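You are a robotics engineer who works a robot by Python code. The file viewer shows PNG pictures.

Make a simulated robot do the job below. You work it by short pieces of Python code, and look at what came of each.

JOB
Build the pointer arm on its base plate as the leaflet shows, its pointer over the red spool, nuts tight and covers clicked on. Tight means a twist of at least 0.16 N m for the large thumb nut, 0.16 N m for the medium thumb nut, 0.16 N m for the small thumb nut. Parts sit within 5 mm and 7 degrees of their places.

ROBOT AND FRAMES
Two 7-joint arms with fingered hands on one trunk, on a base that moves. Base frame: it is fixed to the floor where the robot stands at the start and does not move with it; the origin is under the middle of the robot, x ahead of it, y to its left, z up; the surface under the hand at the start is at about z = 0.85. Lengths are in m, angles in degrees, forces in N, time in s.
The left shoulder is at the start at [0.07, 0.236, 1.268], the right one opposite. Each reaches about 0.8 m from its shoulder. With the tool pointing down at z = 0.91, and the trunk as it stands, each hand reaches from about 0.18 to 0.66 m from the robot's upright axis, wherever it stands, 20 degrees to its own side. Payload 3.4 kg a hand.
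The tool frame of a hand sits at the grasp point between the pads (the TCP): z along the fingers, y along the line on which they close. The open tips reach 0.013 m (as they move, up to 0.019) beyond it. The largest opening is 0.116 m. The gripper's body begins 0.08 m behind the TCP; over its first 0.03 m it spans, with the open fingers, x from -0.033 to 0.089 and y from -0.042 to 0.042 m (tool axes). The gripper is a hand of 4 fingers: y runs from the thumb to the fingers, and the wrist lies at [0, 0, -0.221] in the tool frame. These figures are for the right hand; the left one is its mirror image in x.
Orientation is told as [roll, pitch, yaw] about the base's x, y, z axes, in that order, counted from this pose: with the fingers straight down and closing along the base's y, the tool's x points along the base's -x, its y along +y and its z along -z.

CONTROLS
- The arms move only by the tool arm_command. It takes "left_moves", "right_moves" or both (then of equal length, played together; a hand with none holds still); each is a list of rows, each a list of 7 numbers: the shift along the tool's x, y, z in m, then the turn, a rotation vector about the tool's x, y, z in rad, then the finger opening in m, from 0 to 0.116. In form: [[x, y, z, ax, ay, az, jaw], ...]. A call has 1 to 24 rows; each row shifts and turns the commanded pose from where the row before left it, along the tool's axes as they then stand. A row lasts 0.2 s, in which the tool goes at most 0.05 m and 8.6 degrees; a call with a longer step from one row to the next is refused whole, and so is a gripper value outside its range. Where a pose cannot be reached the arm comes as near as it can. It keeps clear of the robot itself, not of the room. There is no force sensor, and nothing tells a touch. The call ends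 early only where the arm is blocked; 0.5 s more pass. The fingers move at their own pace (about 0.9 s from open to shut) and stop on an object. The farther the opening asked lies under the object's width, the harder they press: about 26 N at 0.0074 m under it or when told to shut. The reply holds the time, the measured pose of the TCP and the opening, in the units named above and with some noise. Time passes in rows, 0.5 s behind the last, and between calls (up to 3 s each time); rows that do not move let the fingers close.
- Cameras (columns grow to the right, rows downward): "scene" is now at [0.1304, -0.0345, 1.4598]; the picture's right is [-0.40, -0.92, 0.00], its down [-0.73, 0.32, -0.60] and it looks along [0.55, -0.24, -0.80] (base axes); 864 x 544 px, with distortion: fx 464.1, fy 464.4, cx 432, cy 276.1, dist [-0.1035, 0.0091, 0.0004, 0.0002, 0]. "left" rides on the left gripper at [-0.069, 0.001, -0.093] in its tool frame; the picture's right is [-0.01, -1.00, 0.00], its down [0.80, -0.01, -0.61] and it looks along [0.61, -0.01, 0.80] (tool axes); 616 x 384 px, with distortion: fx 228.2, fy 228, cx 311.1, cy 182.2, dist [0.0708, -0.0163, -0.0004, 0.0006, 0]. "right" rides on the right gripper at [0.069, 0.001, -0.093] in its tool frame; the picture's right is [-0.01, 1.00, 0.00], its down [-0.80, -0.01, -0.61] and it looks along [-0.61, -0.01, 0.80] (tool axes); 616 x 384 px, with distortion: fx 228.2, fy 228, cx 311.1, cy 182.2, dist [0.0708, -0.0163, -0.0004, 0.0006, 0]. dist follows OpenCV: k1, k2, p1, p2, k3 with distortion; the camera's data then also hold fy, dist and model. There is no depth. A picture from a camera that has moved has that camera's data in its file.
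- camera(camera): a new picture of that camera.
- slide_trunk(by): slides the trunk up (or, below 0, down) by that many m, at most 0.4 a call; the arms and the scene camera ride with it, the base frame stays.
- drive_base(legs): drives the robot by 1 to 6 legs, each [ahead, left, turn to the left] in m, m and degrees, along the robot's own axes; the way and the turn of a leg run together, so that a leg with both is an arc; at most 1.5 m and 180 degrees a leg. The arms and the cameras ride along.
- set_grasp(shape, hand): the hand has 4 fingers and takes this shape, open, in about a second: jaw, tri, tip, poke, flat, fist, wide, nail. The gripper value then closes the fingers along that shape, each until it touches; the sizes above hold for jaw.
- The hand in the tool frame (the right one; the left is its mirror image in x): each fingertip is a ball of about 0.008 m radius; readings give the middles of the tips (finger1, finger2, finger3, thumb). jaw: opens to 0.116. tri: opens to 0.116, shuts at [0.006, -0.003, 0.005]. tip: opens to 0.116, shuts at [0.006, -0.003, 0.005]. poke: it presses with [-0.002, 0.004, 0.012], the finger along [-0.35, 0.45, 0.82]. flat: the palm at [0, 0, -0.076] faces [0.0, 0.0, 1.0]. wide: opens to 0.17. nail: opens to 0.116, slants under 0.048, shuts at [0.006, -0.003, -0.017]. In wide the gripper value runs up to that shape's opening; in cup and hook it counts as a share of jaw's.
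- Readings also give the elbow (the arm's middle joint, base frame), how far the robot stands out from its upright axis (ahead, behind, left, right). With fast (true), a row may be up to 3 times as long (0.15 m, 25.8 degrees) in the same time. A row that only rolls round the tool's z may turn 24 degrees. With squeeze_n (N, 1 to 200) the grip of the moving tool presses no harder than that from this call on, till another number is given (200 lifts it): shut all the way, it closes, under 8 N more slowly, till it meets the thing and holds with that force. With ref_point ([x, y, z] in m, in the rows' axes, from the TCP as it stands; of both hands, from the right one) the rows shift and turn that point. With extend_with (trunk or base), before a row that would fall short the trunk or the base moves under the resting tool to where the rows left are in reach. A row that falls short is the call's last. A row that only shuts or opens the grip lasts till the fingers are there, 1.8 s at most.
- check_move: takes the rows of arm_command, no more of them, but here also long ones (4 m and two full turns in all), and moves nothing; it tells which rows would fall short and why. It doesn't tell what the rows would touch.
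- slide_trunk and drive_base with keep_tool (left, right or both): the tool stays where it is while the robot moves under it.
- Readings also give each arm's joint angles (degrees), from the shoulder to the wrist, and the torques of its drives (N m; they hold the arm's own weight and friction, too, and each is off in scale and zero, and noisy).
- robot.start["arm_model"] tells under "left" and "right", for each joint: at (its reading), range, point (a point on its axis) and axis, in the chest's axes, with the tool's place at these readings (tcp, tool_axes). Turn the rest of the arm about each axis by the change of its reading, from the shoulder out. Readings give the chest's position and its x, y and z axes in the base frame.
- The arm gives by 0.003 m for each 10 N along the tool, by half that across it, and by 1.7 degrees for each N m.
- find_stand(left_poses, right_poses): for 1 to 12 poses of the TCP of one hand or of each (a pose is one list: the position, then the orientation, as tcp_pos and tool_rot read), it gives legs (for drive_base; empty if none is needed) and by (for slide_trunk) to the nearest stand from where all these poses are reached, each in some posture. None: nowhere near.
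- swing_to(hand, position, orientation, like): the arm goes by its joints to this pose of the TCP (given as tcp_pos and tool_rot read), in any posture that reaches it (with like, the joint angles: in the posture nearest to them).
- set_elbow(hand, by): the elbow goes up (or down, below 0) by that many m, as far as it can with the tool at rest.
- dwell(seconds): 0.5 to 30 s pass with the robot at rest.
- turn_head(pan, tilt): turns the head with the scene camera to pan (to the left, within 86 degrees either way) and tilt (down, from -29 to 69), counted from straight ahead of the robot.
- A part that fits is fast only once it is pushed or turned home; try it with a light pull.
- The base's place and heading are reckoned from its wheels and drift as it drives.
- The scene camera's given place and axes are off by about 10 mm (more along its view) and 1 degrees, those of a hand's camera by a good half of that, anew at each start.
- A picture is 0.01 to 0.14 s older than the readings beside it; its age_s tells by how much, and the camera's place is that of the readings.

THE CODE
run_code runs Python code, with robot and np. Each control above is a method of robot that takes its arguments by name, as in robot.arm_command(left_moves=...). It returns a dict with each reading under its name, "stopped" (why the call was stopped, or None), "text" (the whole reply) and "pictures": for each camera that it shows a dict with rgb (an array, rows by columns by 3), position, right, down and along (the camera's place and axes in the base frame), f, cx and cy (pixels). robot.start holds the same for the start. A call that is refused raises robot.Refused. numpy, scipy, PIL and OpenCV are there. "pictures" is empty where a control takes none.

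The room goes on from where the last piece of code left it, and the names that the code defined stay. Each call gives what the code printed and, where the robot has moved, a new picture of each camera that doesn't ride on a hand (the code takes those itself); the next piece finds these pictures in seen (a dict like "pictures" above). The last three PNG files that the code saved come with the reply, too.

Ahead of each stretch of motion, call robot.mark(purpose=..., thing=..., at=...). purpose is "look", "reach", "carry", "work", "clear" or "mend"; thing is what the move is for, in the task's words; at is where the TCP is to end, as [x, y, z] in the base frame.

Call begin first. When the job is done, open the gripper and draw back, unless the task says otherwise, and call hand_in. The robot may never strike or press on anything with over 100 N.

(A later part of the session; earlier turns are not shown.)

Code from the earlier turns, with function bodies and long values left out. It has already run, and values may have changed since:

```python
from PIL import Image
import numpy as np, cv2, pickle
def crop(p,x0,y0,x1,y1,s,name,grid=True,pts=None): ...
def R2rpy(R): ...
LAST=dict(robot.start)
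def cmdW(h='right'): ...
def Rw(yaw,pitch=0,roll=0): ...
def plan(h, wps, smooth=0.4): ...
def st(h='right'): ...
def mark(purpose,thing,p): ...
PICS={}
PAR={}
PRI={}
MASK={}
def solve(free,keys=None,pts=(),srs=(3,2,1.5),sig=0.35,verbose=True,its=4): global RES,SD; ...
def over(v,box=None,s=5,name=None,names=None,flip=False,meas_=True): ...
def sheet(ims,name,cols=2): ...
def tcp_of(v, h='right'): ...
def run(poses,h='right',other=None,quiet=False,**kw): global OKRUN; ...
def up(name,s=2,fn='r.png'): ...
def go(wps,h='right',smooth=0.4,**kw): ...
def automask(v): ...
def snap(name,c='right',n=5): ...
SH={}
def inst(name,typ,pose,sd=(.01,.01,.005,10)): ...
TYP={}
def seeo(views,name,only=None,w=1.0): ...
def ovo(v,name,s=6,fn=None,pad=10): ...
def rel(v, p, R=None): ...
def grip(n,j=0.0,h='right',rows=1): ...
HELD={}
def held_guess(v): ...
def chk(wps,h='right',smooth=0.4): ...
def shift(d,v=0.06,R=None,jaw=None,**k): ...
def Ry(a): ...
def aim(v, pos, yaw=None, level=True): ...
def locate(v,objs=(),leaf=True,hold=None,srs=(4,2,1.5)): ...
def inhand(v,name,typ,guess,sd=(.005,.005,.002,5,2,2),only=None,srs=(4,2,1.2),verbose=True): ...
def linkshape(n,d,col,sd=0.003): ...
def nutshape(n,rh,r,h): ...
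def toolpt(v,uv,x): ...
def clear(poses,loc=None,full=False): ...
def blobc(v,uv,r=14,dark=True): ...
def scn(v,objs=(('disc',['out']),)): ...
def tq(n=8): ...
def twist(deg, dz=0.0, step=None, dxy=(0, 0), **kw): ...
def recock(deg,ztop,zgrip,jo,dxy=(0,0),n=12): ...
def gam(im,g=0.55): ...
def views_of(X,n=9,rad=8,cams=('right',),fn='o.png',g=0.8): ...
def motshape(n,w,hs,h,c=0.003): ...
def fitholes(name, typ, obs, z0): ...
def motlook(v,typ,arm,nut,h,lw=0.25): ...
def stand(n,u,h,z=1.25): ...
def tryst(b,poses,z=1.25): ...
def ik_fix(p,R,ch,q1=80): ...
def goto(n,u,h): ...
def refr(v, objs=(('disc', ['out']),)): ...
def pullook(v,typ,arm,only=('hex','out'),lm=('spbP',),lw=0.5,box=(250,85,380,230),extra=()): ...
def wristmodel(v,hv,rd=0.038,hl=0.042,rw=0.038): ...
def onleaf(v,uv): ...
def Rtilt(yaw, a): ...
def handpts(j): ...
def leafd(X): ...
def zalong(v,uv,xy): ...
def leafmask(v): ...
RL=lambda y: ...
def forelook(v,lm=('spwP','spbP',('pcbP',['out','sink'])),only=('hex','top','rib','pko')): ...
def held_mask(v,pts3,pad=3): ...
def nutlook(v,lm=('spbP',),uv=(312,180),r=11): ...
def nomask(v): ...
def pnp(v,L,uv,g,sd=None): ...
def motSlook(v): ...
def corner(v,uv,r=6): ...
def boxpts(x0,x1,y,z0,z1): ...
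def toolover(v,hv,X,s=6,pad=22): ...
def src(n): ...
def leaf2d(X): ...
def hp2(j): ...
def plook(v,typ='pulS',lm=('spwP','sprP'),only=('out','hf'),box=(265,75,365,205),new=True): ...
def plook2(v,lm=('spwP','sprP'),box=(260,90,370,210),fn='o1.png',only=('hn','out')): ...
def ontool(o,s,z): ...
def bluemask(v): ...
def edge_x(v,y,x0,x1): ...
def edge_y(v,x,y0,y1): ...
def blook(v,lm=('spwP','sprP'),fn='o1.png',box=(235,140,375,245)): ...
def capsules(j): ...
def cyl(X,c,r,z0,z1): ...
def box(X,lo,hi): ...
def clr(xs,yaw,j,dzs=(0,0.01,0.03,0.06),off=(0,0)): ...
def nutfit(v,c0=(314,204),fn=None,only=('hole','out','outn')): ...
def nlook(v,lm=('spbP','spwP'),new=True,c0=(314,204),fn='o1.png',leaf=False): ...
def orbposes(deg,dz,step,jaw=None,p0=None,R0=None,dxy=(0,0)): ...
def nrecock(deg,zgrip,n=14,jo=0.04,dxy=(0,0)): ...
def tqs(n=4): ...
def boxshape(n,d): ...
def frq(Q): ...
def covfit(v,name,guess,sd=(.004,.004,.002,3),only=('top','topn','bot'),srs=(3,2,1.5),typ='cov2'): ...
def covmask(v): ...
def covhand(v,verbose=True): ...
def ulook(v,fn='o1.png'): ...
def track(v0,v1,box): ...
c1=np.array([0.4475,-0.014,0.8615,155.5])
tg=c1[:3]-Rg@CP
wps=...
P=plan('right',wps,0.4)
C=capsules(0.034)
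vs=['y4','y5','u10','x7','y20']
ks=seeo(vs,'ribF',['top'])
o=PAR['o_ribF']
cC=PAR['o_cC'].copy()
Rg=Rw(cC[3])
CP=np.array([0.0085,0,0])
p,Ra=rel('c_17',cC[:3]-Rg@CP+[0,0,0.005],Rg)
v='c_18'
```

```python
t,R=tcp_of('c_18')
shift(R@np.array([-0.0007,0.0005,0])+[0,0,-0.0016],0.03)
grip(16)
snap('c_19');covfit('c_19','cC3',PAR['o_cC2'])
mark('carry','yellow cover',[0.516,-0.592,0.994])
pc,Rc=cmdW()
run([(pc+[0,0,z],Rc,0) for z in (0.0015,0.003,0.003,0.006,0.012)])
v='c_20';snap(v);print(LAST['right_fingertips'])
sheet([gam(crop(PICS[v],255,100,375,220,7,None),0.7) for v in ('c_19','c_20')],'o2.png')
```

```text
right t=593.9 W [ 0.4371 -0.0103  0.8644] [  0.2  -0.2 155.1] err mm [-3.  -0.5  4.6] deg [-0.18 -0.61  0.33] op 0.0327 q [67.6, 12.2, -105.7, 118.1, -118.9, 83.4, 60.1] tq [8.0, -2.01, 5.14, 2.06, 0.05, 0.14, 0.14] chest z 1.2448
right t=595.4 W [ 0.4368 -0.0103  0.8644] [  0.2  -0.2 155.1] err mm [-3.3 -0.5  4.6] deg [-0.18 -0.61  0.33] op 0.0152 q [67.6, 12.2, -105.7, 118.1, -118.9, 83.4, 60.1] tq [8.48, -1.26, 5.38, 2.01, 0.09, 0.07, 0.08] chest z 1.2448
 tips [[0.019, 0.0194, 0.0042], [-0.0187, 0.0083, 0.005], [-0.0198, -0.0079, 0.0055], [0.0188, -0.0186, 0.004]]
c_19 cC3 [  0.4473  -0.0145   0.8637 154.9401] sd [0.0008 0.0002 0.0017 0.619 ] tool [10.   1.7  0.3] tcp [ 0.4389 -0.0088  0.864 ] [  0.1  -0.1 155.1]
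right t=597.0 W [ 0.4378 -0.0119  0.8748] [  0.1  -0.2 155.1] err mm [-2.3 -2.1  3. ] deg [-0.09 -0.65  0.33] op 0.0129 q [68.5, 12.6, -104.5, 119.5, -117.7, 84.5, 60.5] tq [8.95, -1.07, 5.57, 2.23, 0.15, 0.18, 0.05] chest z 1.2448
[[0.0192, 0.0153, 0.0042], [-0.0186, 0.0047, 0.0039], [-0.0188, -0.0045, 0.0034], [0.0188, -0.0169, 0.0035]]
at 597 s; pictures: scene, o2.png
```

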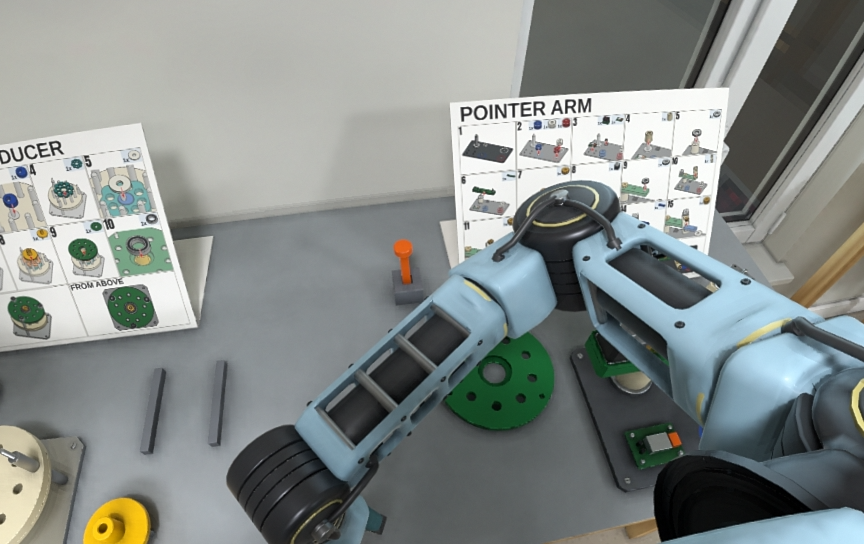

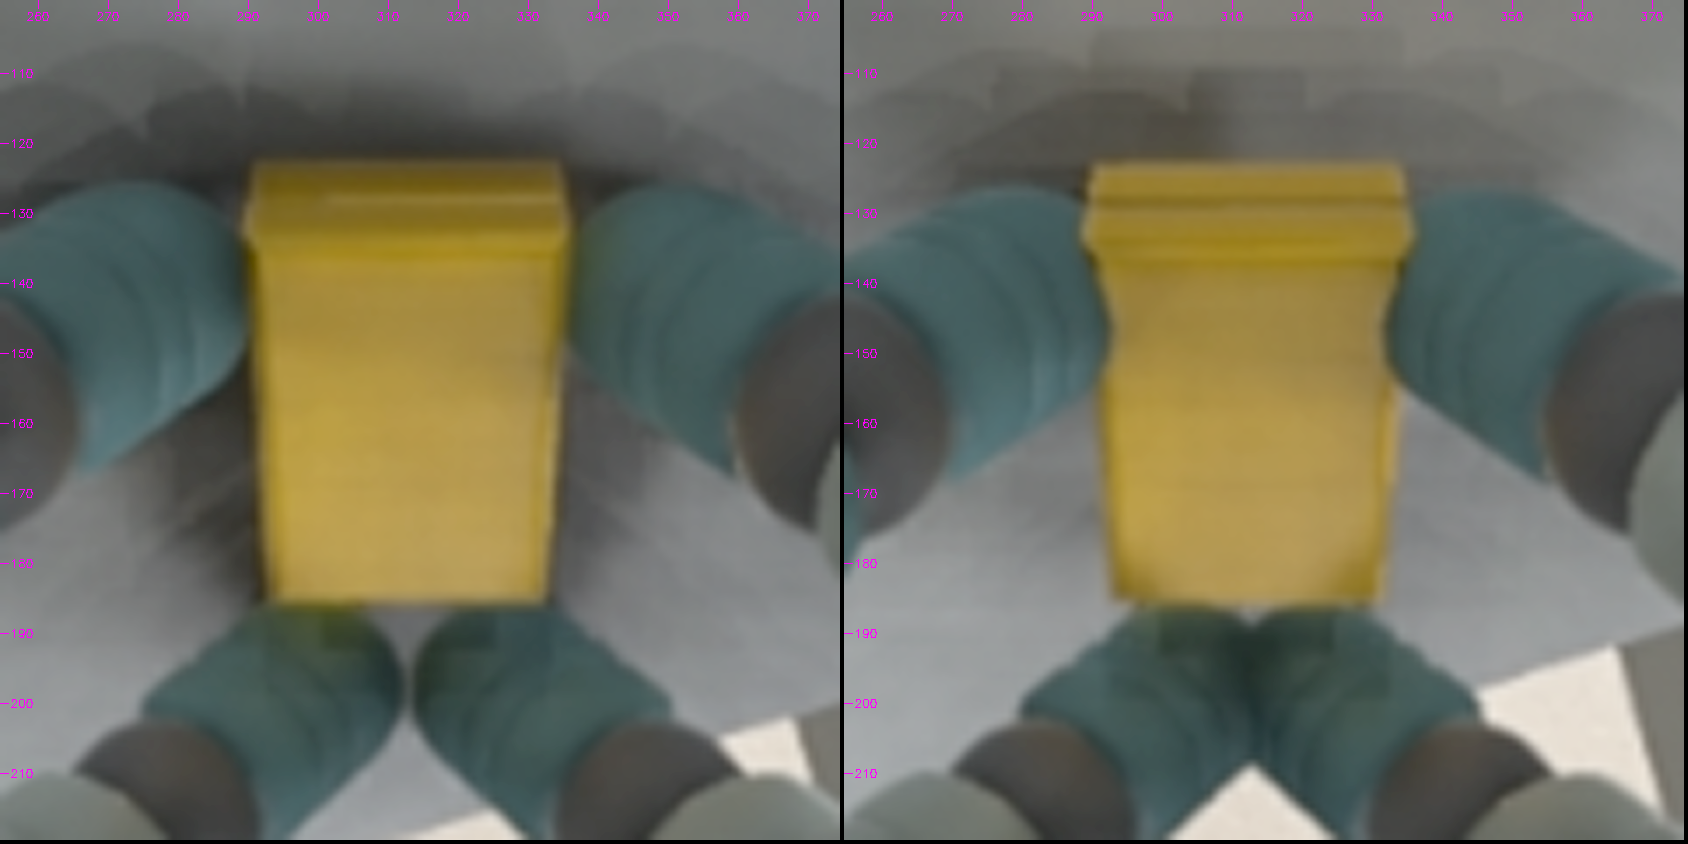

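```python
import io,contextlib
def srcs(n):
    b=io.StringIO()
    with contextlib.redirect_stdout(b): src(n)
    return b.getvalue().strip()
for n in ['go','plan','run','clear','shift','grip','release','snap','locate','inhand']:
    print(srcs(n))
```

```text
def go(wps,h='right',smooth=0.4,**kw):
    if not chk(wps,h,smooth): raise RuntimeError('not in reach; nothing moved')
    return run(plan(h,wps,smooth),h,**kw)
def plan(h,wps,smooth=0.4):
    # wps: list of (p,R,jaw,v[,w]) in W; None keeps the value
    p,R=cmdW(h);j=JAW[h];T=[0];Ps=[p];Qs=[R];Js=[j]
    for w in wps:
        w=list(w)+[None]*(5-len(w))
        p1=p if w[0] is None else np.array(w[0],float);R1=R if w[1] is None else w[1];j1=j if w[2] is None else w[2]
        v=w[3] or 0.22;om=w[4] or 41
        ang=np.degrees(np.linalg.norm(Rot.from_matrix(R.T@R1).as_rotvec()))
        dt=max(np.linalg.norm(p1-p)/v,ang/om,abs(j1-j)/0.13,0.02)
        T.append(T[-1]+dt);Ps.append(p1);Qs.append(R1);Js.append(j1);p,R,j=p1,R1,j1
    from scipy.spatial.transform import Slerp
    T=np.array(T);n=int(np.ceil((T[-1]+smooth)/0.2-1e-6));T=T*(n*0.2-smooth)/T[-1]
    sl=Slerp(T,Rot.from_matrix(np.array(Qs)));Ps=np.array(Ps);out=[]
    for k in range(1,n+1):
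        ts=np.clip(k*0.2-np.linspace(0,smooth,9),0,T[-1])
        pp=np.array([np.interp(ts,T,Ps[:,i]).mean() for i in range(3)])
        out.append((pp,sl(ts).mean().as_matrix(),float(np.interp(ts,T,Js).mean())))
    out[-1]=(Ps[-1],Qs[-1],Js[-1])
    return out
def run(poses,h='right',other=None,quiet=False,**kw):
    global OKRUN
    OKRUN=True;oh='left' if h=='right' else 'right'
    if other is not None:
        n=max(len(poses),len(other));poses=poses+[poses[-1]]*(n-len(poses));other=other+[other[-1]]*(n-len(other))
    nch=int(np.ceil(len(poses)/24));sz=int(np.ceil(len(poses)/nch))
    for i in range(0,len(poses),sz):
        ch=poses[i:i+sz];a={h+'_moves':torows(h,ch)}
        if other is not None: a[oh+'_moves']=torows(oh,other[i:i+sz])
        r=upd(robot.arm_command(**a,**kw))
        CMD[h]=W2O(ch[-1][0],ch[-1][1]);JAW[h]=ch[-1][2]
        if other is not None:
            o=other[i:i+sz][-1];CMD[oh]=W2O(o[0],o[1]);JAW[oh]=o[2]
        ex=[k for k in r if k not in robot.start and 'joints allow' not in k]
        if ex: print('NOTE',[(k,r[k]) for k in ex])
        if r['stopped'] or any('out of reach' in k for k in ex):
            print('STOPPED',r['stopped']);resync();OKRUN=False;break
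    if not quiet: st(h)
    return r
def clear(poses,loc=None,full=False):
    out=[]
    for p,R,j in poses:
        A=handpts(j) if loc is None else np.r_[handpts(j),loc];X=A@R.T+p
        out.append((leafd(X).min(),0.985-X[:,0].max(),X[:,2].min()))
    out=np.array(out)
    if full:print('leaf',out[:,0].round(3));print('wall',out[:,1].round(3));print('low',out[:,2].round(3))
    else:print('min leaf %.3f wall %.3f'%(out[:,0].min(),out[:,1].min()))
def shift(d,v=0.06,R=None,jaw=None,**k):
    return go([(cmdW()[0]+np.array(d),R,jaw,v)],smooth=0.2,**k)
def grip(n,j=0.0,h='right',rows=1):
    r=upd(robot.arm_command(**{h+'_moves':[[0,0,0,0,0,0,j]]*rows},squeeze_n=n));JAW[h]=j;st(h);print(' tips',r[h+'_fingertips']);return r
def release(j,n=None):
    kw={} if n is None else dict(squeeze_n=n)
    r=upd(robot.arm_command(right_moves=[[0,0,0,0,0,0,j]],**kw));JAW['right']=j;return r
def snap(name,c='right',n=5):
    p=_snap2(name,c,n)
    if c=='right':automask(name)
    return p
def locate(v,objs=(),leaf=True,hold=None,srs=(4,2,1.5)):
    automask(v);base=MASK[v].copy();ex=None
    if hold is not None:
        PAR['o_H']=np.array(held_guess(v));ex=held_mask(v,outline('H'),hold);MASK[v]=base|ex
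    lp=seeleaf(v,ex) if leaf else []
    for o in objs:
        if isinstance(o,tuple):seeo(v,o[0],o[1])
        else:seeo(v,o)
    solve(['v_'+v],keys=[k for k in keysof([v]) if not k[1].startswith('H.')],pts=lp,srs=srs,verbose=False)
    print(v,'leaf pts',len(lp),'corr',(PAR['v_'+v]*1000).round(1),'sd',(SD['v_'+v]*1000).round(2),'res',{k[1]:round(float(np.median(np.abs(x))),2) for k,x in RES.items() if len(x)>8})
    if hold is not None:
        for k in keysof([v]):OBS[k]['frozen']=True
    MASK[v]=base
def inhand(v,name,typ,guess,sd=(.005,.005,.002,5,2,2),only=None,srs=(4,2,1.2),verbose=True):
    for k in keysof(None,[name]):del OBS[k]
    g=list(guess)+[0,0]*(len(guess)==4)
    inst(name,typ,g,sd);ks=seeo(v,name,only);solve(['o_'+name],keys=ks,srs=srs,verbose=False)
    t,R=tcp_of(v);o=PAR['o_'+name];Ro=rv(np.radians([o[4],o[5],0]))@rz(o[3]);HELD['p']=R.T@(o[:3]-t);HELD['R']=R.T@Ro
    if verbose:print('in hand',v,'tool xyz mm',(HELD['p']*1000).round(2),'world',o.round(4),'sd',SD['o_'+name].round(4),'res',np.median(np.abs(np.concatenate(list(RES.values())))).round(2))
at 597 s; pictures: none, as the robot has not moved
```

```python
print(SH['cov2'].keys(),PAR['d_cov2'],SH['rib'].keys(),PAR['d_rib'],SH['blu'].keys(),PAR['d_blu'])
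print([k for k in PAR if k.startswith('o_')])
print(list(PICS)[-30:])
Image.fromarray(crop(PICS['c_20'],230,80,400,230,6,None)).save('o1.png')
st()
```

```text
dict_keys(['top', 'topn', 'bot']) [0.0319 0.0222 0.012 ] dict_keys(['top', 'base']) [0.022  0.0117 0.0043] dict_keys(['hex', 'hn', 'hl', 'sq', 'top', 'bot']) [0.0144 0.0292 0.015  0.07   0.013  0.0146 0.0147 0.0066]
['o_spw', 'o_spb', 'o_spr', 'o_disc', 'o_rb', 'o_rr', 'o_rw', 'o_pulL', 'o_sleeve', 'o_H', 'o_spwP', 'o_sprP', 'o_spbP', 'o_sw', 'o_pcb', 'o_pins', 'o_pocket', 'o_post', 'o_pcbP', 'o_ptr', 'o_pulL2', 'o_arm', 'o_nutL', 'o_armP', 'o_motL', 'o_nutLP', 'o_pulM', 'o_fore', 'o_foreP', 'o_nutM', 'o_motS', 'o_nutMP', 'o_pulS', 'o_pS2', 'o_pS3', 'o_wend', 'o_blu', 'o_pulSP', 'o_b2', 'o_nutS', 'o_bluP', 'o_n2', 'o_n3', 'o_c1', 'o_c2', 'o_cA', 'o_cA2', 'o_cB', 'o_cB2', 'o_barU', 'o_nutL2', 'o_ribU', 'o_cC', 'o_ribF', 'o_cC2', 'o_cC3']
['y16', 'y17', 'y18_0', 'y18_1', 'y19', 'y20', 'S44', 'c_1', 'S45', 'c_2', 'c_3', 'c_4', 'c_5', 'c_6', 'c_7', 'c_8', 'c_9', 'c_10', 'S46', 'c_11', 'c_12', 'c_13', 'c_14', 'c_15', 'c_16', 'S47', 'c_17', 'c_18', 'c_19', 'c_20']
right t=597.0 W [ 0.4378 -0.0119  0.8748] [  0.1  -0.2 155.1] err mm [-2.3 -2.1  3. ] deg [-0.09 -0.65  0.33] op 0.0129 q [68.5, 12.6, -104.5, 119.5, -117.7, 84.5, 60.5] tq [8.95, -1.07, 5.57, 2.23, 0.15, 0.18, 0.05] chest z 1.2448
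at 597 s; pictures: o1.png
```

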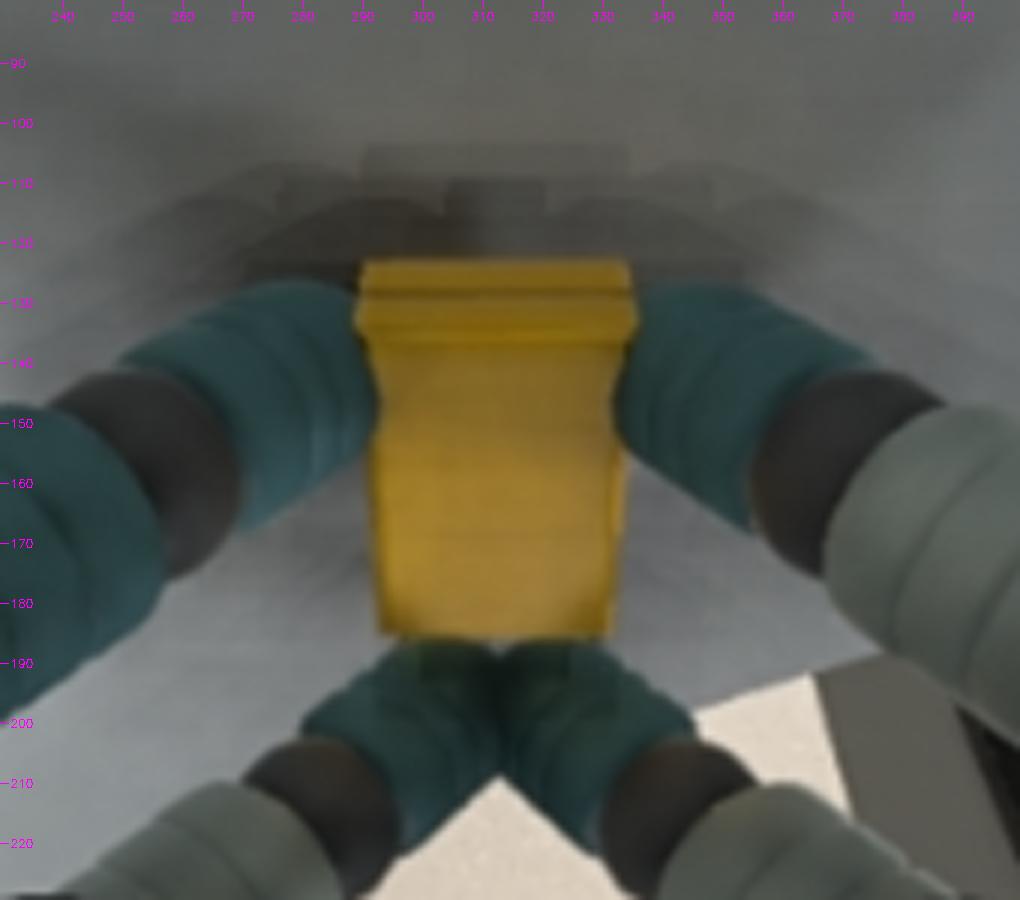

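```python
for cn,c in SH['cov2'].items(): print(cn,{k:v for k,v in c.items() if not callable(v)})
v='c_20'
t,R=tcp_of(v);print(t,R2rpy(R))
g=t+R@np.array([0.0088,-0.0005,0.0015])
print('guess',g)
print('cA',PAR['o_cC3'],PAR['o_cB2'],PAR['o_cC2'])
inst('H','cov2',[*g,154.9,0,0],(.005,.005,.002,5,2,2))
Image.fromarray(over(v,[260,100,370,205],9,None,['H.top','H.topn','H.bot'],meas_=False)).save('o2.png')
```

```text
top {'k': 'p', 'pol': None, 'side': 'far'}
topn {'k': 'p', 'pol': -1, 'side': 'near', 'w': 0.4}
bot {'k': 'p', 'pol': None, 'side': 'near', 'w': 0.6}
[ 0.439  -0.0096  0.8741] [  0.1847  -0.1018 155.1945]
guess [ 0.4472 -0.0128  0.8726]
cA [  0.4473  -0.0145   0.8637 154.9401] [ 0.6858 -0.7039  0.861  58.3798] [  0.4471  -0.0144   0.8615 154.9519]
at 597 s; pictures: o2.png
```

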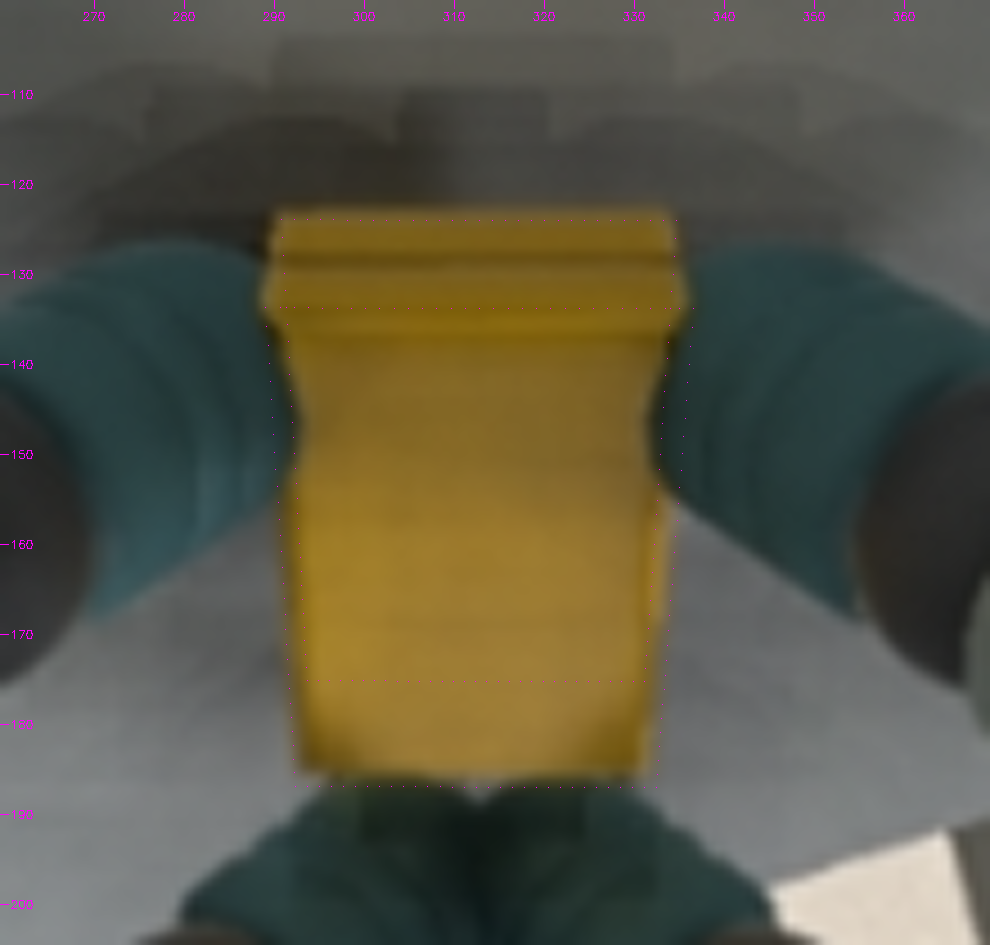

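```python
def covmask2(v):
    automask(v);m=MASK[v].copy();m[112:192,282:344]=False;m[134:158,282:298]=True;m[134:158,327:344]=True;MASK[v]=m
covmask2('c_20')
inhand('c_20','H','cov2',[*g,154.9,0,0],sd=(.003,.003,.001,3,1,1),srs=(2.5,1.5,1.2))
Image.fromarray(over('c_20',[260,100,370,205],9,None,['H.top','H.topn','H.bot'])).save('o3.png')
print(HELD)
print(PICS['c_20']['read']['right_fingertips'])
for n in ['ribF','bluP','pulSP','nutMP','foreP','wend','ribU','nutS']:print(n,PAR['o_'+n].round(4))
```

```text
in hand c_20 tool xyz mm [ 8.98 -0.69  2.52] world [  0.4474  -0.0127   0.8716 155.0818  -0.1733   0.6373] sd [0.0002 0.0001 0.0004 0.5753 0.8641 0.8763] res 0.15
{'p': array([ 0.009 , -0.0007,  0.0025]), 'R': array([[-1.    , -0.0019,  0.0071],
       [-0.002 ,  1.    , -0.0042],
       [-0.007 , -0.0042, -1.    ]])}
[[0.0192, 0.0153, 0.0042], [-0.0186, 0.0047, 0.0039], [-0.0188, -0.0045, 0.0034], [0.0188, -0.0169, 0.0035]]
ribF [ 0.5237 -0.5882  0.9798 28.5206]
bluP [  0.4749  -0.6161   1.0053 -90.9648  -0.6781   1.5678]
pulSP [  0.4736  -0.6157   0.9905 -31.1977]
nutMP [ 0.572  -0.5621  0.9974 -0.    ]
foreP [   0.5716   -0.562     0.9817 -150.6165    0.6776   -0.3258]
wend [   0.4745   -0.6161    0.9815 -151.2   ]
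ribU [ 0.5723 -0.4859  0.9556 89.4   ]
nutS [ 0.5712  0.2859  0.864  -0.    ]
at 597 s; pictures: o3.png
```

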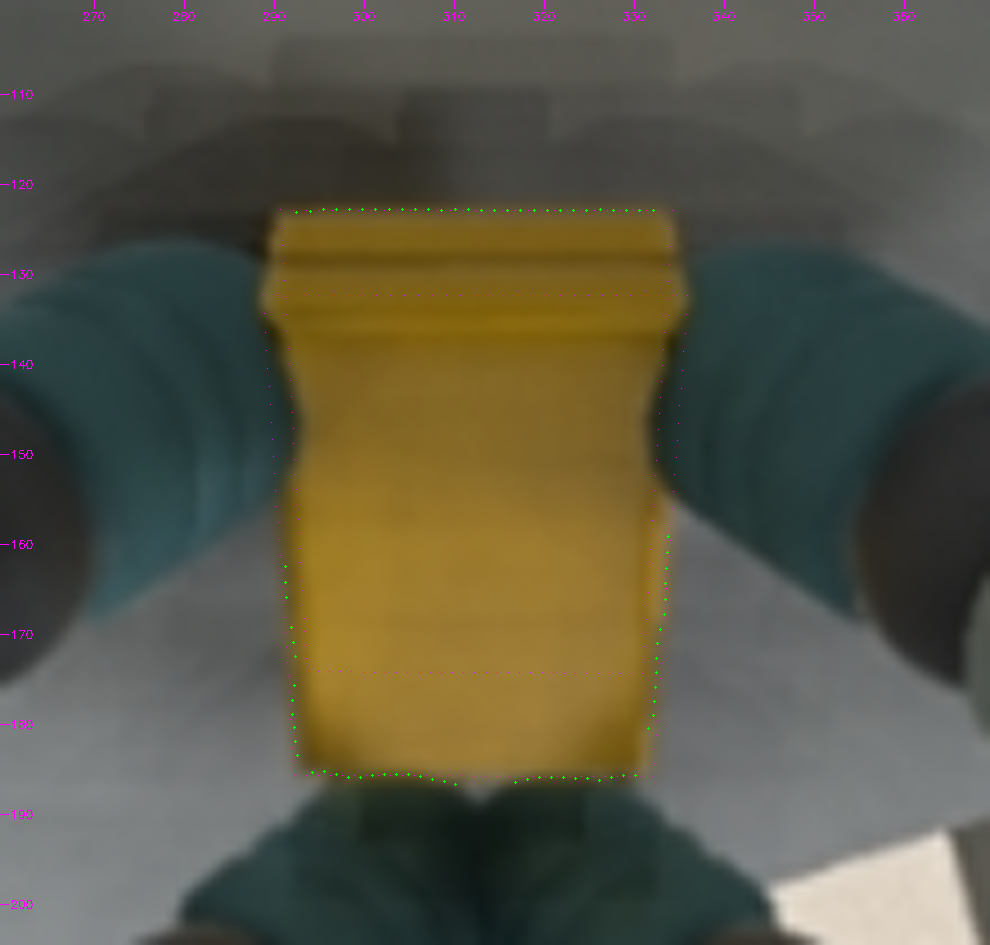

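```python
Rt=Rw(208.5)
pt=np.array([0.5237,-0.5882,1.035])-Rt@HELD['p']
mark('carry','second cover to the forearm rib',np.array([pt[0],pt[1],0.994]))
wps=[((0.445,-0.018,0.92),Rw(156),0,0.15),((0.56,-0.16,1.03),Rw(168),0,0.25),((0.585,-0.32,1.07),Rw(185),0,0.25),((0.565,-0.47,1.065),Rw(200),0,0.25),((pt[0]+0.002,pt[1]+0.002,1.045),Rt,0,0.18),((pt[0]+0.002,pt[1]+0.001,1.028),Rt,0,0.08)]
P=plan('right',wps,0.4);clear(P)
print(np.array([p for p,_,_ in P]).round(3))
print(chk(wps,'right',0.4))
```

```text
min leaf 0.188 wall 0.311
[[ 0.441 -0.011  0.88 ]
 [ 0.444 -0.016  0.901]
 [ 0.458 -0.034  0.929]
 [ 0.482 -0.063  0.955]
 [ 0.509 -0.096  0.981]
 [ 0.535 -0.13   1.006]
 [ 0.556 -0.168  1.028]
 [ 0.568 -0.212  1.043]
 [ 0.576 -0.26   1.055]
 [ 0.581 -0.308  1.065]
 [ 0.58  -0.357  1.068]
 [ 0.573 -0.407  1.067]
 [ 0.566 -0.454  1.065]
 [ 0.556 -0.493  1.061]
 [ 0.543 -0.527  1.056]
 [ 0.53  -0.56   1.05 ]
 [ 0.521 -0.583  1.041]
 [ 0.518 -0.592  1.032]
 [ 0.518 -0.592  1.028]]
wrist distance [0.341 0.329 0.308 0.286 0.27  0.261 0.255 0.246 0.242 0.245 0.25  0.26  0.276 0.291 0.305 0.322 0.335 0.341 0.341]
False
at 597 s; pictures: scene
```

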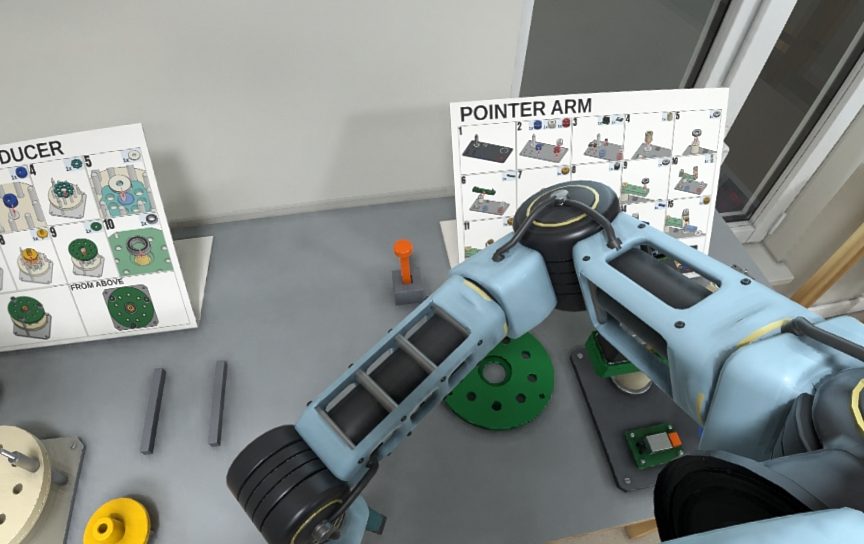

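```python
wps=[((0.447,-0.018,0.92),Rw(156),0,0.15),((0.575,-0.16,1.02),Rw(168),0,0.25),((0.605,-0.32,1.062),Rw(185),0,0.25),((0.582,-0.46,1.062),Rw(200),0,0.25),((pt[0]+0.002,pt[1]+0.002,1.045),Rt,0,0.18),((pt[0]+0.002,pt[1]+0.001,1.028),Rt,0,0.08)]
P=plan('right',wps,0.4);clear(P)
if chk(wps,'right',0.4):
    run(P);snap('d_1');Image.fromarray(up(PICS['d_1'],2)if False else crop(PICS['d_1'],0,0,616,384,2,None)).save('p1.png')
```

```text
min leaf 0.168 wall 0.292
right t=602.1 W [ 0.5159 -0.5932  1.0331] [   0.3    0.7 -151.4] err mm [-2.2 -1.1  5.1] deg [ 0.07 -0.76  0.1 ] op 0.0129 q [91.2, 138.5, -88.5, 120.8, -89.6, 91.6, -121.7] tq [-2.52, 0.12, 5.9, -0.12, 0.11, -0.02, 0.13] chest z 1.243
at 602 s; pictures: scene, p1.png
```

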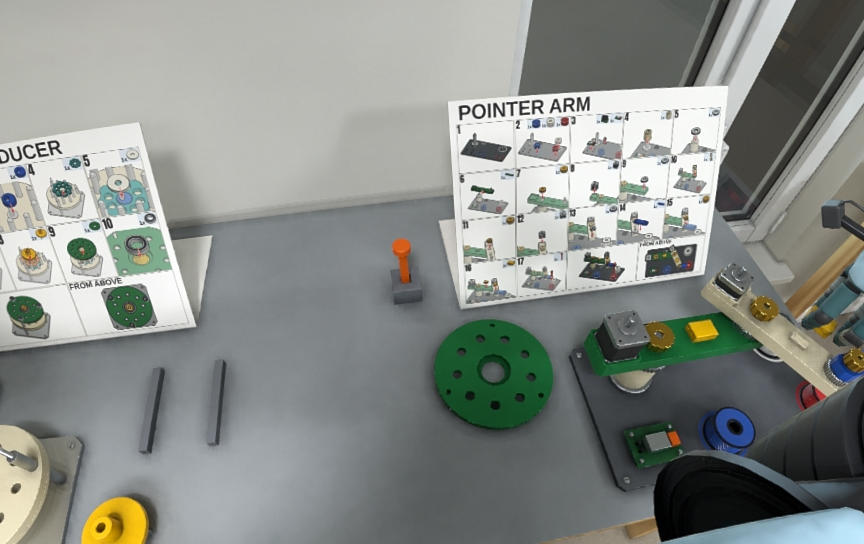

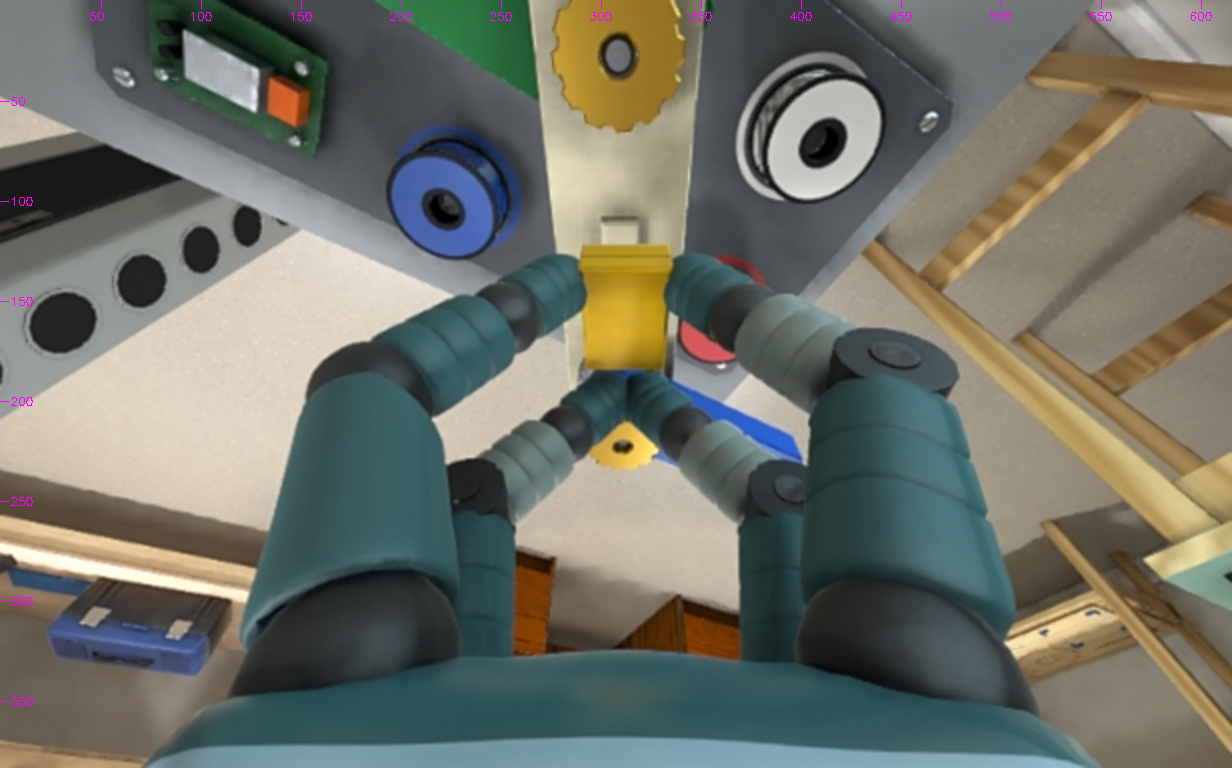

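```python
v='d_1'
PRI['v_'+v]=(np.zeros(6),np.array([.002]*6))
covmask2(v);H0=dict(HELD)
inhand(v,'H','cov2',held_guess(v),sd=(.002,.002,.0005,2,1,1),srs=(2,1.5,1.2))
locate(v,['spbP','spwP',('pcbP',['out'])],leaf=False,hold=3)
print(SH[TYP['nutMP']].keys(),TYP['nutMP'],SH[TYP['foreP']].keys(),PAR['d_'+TYP['foreP']],SH[TYP['wend']].keys(),SH['bar'].keys(),PAR['d_bar'],PAR['o_barU'])
names=['ribF.top','ribF.base']+['nutMP.'+c for c in SH[TYP['nutMP']]]+['foreP.'+c for c in SH[TYP['foreP']]]
Image.fromarray(over(v,[250,0,380,140],7,None,names,meas_=False)).save('o1.png')
Image.fromarray(over(v,[40,0,480,200],3,None)).save('o2.png')
```

```text
in hand d_1 tool xyz mm [ 9.   -0.72  3.39] world [   0.5233   -0.5868    1.0293 -151.3006    0.3209   -1.4143] sd [0.0001 0.0001 0.0003 0.5036 0.8063 0.8029] res 0.1
d_1 leaf pts 0 corr [ 0.9 -3.3 -0.6  3.3 -0.3 -0.8] sd [0.47 0.31 0.17 1.   1.84 0.55] res {'spbP.lab': 0.11, 'spbP.hub': 0.14, 'spwP.lab': 0.29, 'spwP.hub': 0.07, 'pcbP.out': 0.96}
dict_keys(['hole', 'out', 'outn', 'foot']) nutM dict_keys(['hex', 'hl', 'top', 'bot', 'ph', 'pb', 'stud', 'rib', 'ribb', 'pko', 'pki']) [ 0.018   0.0434  0.019   0.1086  0.014   0.0232  0.0355  0.0537  0.0216  0.0117  0.0036 -0.0482  0.0439  0.0064  0.1271  0.0357] dict_keys(['pb', 'ph', 'stud', 'top', 'bot']) dict_keys(['far', 'near', 'neart']) [0.0511 0.021 ] [ 0.5725 -0.4859  0.9556 89.2485]
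at 602 s; pictures: o1.png, o2.png
```

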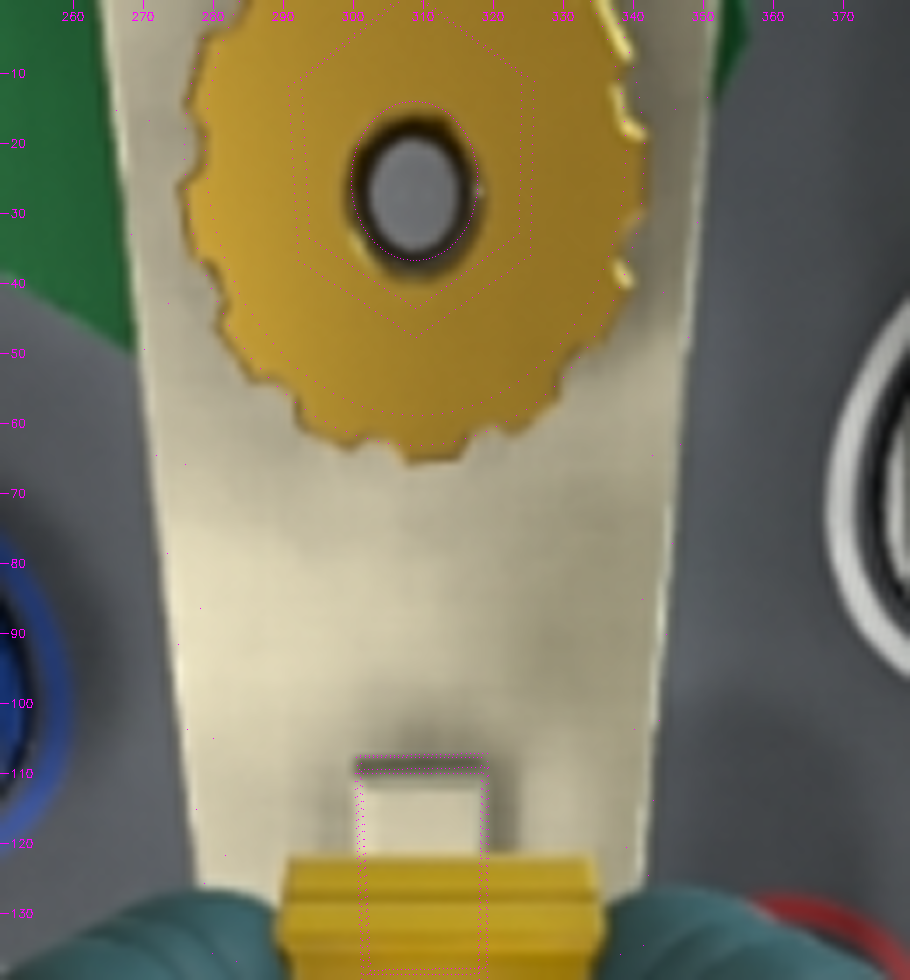

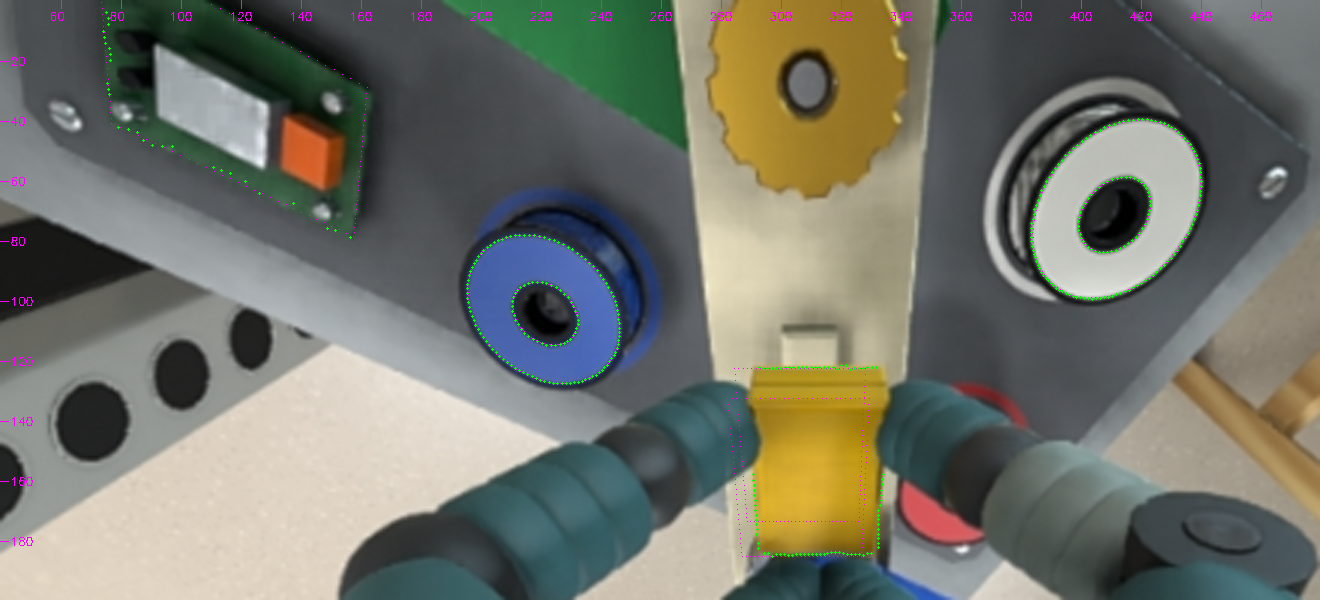

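```python
print(np.round(held_guess(v),4))
rib=PAR['o_ribF'].copy()
p,R=aim(v,[rib[0],rib[1],rib[2]+0.0045+0.012+0.004],208.5)
print(p,R2rpy(R),cmdW()[0])
go([(p+np.array([0,0,0.012]),R,0,0.06),(p,R,0,0.04)],smooth=0.2)
snap('d_2');v='d_2'
PRI['v_'+v]=(PAR['v_d_1'].copy(),np.array([.0015]*6));PAR['v_'+v]=PAR['v_d_1'].copy()
locate(v,['spbP','spwP'],leaf=False,hold=3)
covmask2(v)
inhand(v,'H','cov2',held_guess(v),sd=(.002,.002,.0005,2,1,1),srs=(2,1.5,1.2))
names=['ribF.top','ribF.base','H.top','H.bot']+['nutMP.'+c for c in SH[TYP['nutMP']]]+['foreP.top']
Image.fromarray(over(v,[250,40,380,230],5,None,names,meas_=False)).save('p1.png')
Image.fromarray(crop(PICS[v],0,0,616,384,2,None)).save('p2.png')
```

```text
[   0.5247   -0.5895    1.0287 -151.3471    0.51     -1.4013]
[ 0.5173 -0.5907  0.9998] [  -0.2204   -1.4755 -151.6412] [ 0.5181 -0.5921  1.028 ]
right t=603.3 W [ 0.5156 -0.5908  1.0043] [   0.2   -1.1 -151.4] err mm [-1.6 -0.1  4.5] deg [-0.19 -0.53  0.25] op 0.0129 q [90.0, 137.3, -94.6, 120.7, -93.0, 86.9, -120.4] tq [-2.32, 0.24, 5.84, -0.39, 0.07, -0.01, 0.05] chest z 1.2507
d_2 leaf pts 0 corr [-0.2 -2.6 -0.2  4.1 -0.  -1. ] sd [0.32 0.34 0.15 1.3  1.4  0.58] res {'spbP.lab': 0.13, 'spbP.hub': 0.19, 'spwP.lab': 0.16, 'spwP.hub': 0.07}
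in hand d_2 tool xyz mm [ 9.34 -0.76  3.4 ] world [   0.5244   -0.5877    1.0011 -151.5686   -0.0143    0.8686] sd [0.0001 0.0001 0.0003 0.5129 0.814  0.8197] res 0.07
at 603 s; pictures: scene, p1.png, p2.png
```

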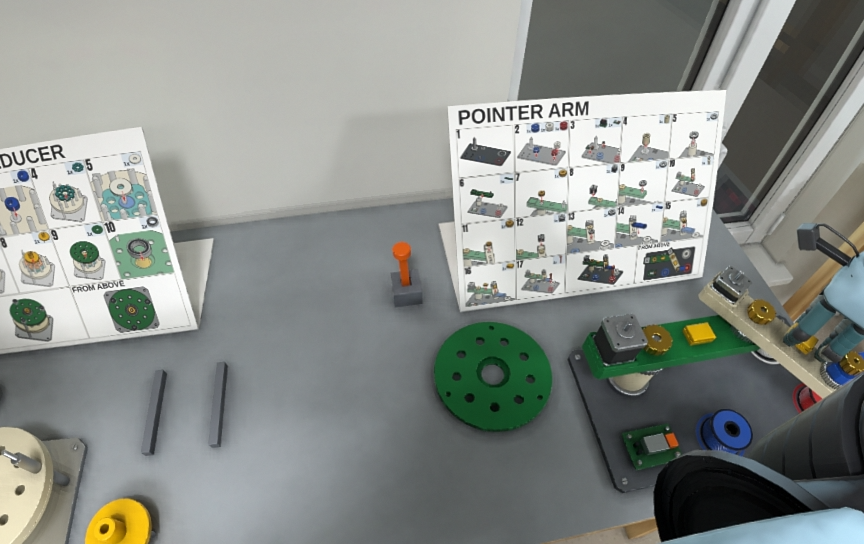

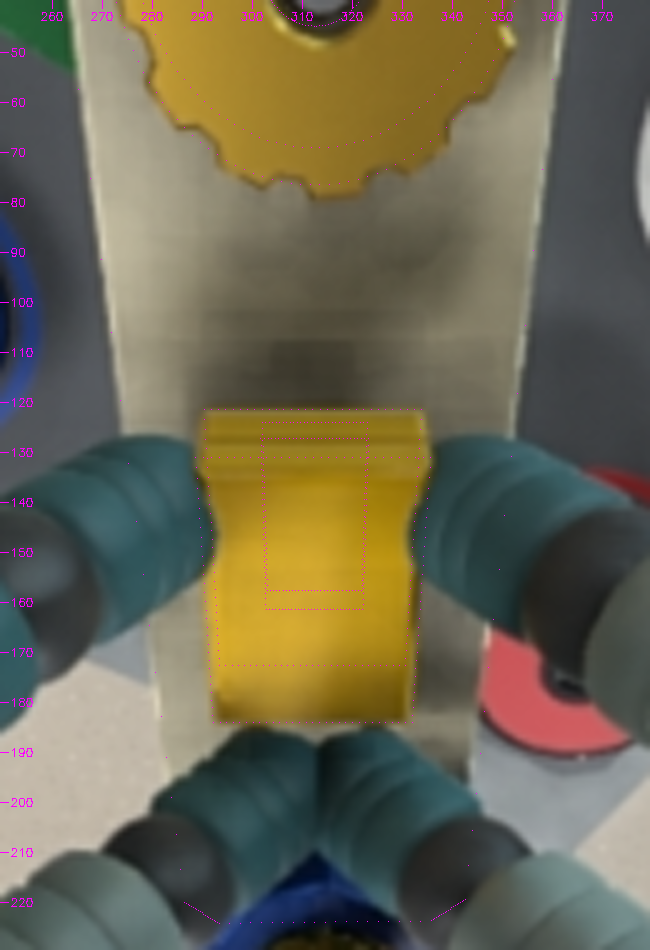

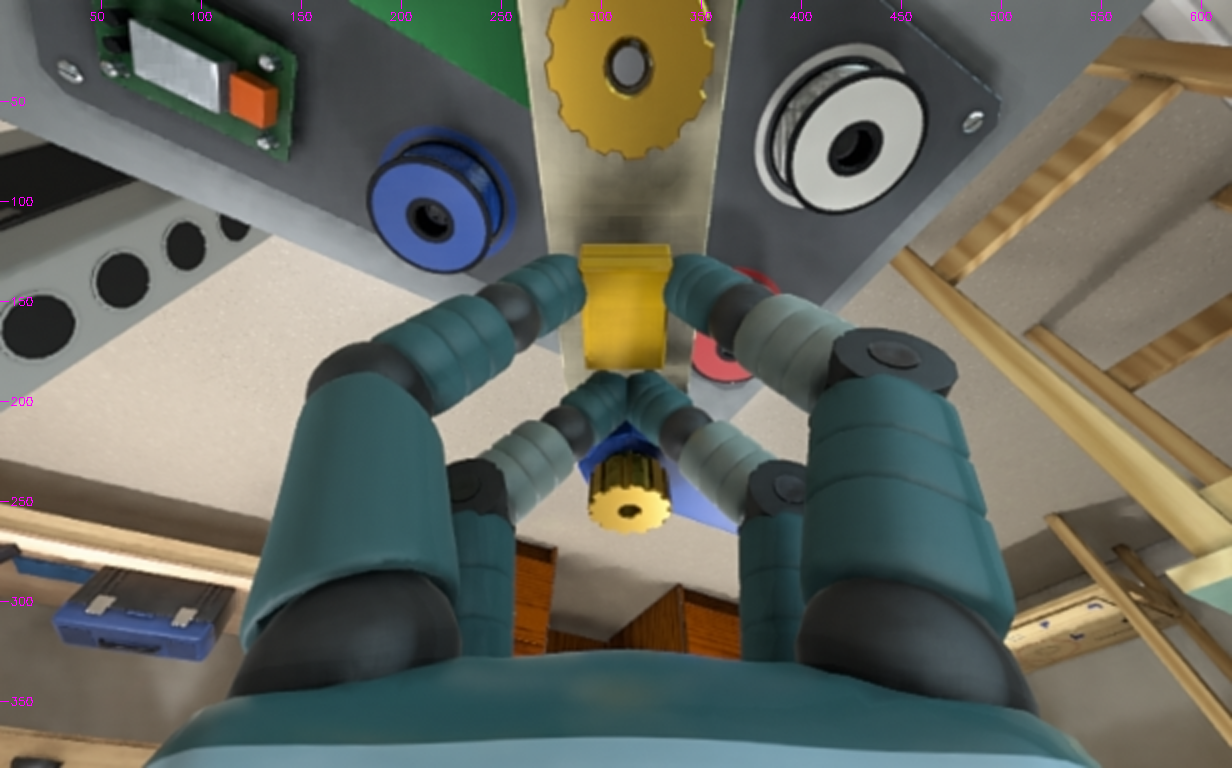

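```python
p,R=aim(v,[rib[0],rib[1],0.9975],208.5,level=False)
print((p-cmdW()[0])*1000)
go([(p,R,0,0.02),(p+np.array([0,0,-0.0045]),R,0,0.015)],smooth=0.2)
def covstep(v,prev):
    snap(v)
    PRI['v_'+v]=(PAR['v_'+prev].copy(),np.array([.0015]*6));PAR['v_'+v]=PAR['v_'+prev].copy()
    locate(v,['spbP','spwP'],leaf=False,hold=3)
    covmask2(v)
    inhand(v,'H','cov2',held_guess(v),sd=(.002,.002,.0005,2,1,1),srs=(2,1.5,1.2))
covstep('d_3','d_2');v='d_3'
Image.fromarray(over(v,[250,40,380,230],5,None,names,meas_=False)).save('o1.png')
Image.fromarray(crop(seen['scene'],740,270,864,420,6,None)).save('o2.png')
```

```text
[-0.6304 -0.4739 -3.5741]
right t=604.3 W [ 0.5148 -0.5942  0.9974] [   0.2   -1.1 -151.4] err mm [-1.9 -3.   5.7] deg [-0.19 -0.53  0.18] op 0.0129 q [89.8, 137.2, -95.9, 120.4, -93.6, 85.6, -120.6] tq [-2.23, 0.23, 5.77, 0.1, 0.07, -0.03, 0.08] chest z 1.2507
d_3 leaf pts 0 corr [ 0.8 -2.9  0.9  4.4 -0.4 -1.3] sd [0.31 0.33 0.14 1.29 1.4  0.58] res {'spbP.lab': 0.16, 'spbP.hub': 0.24, 'spwP.lab': 0.2, 'spwP.hub': 0.1}
in hand d_3 tool xyz mm [ 9.51 -0.72  3.01] world [   0.5244   -0.5887    0.994  -151.7046   -0.4304    1.6624] sd [0.0002 0.0001 0.0003 0.5512 0.848  0.8239] res 0.11
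at 604 s; pictures: scene, o1.png, o2.png
```

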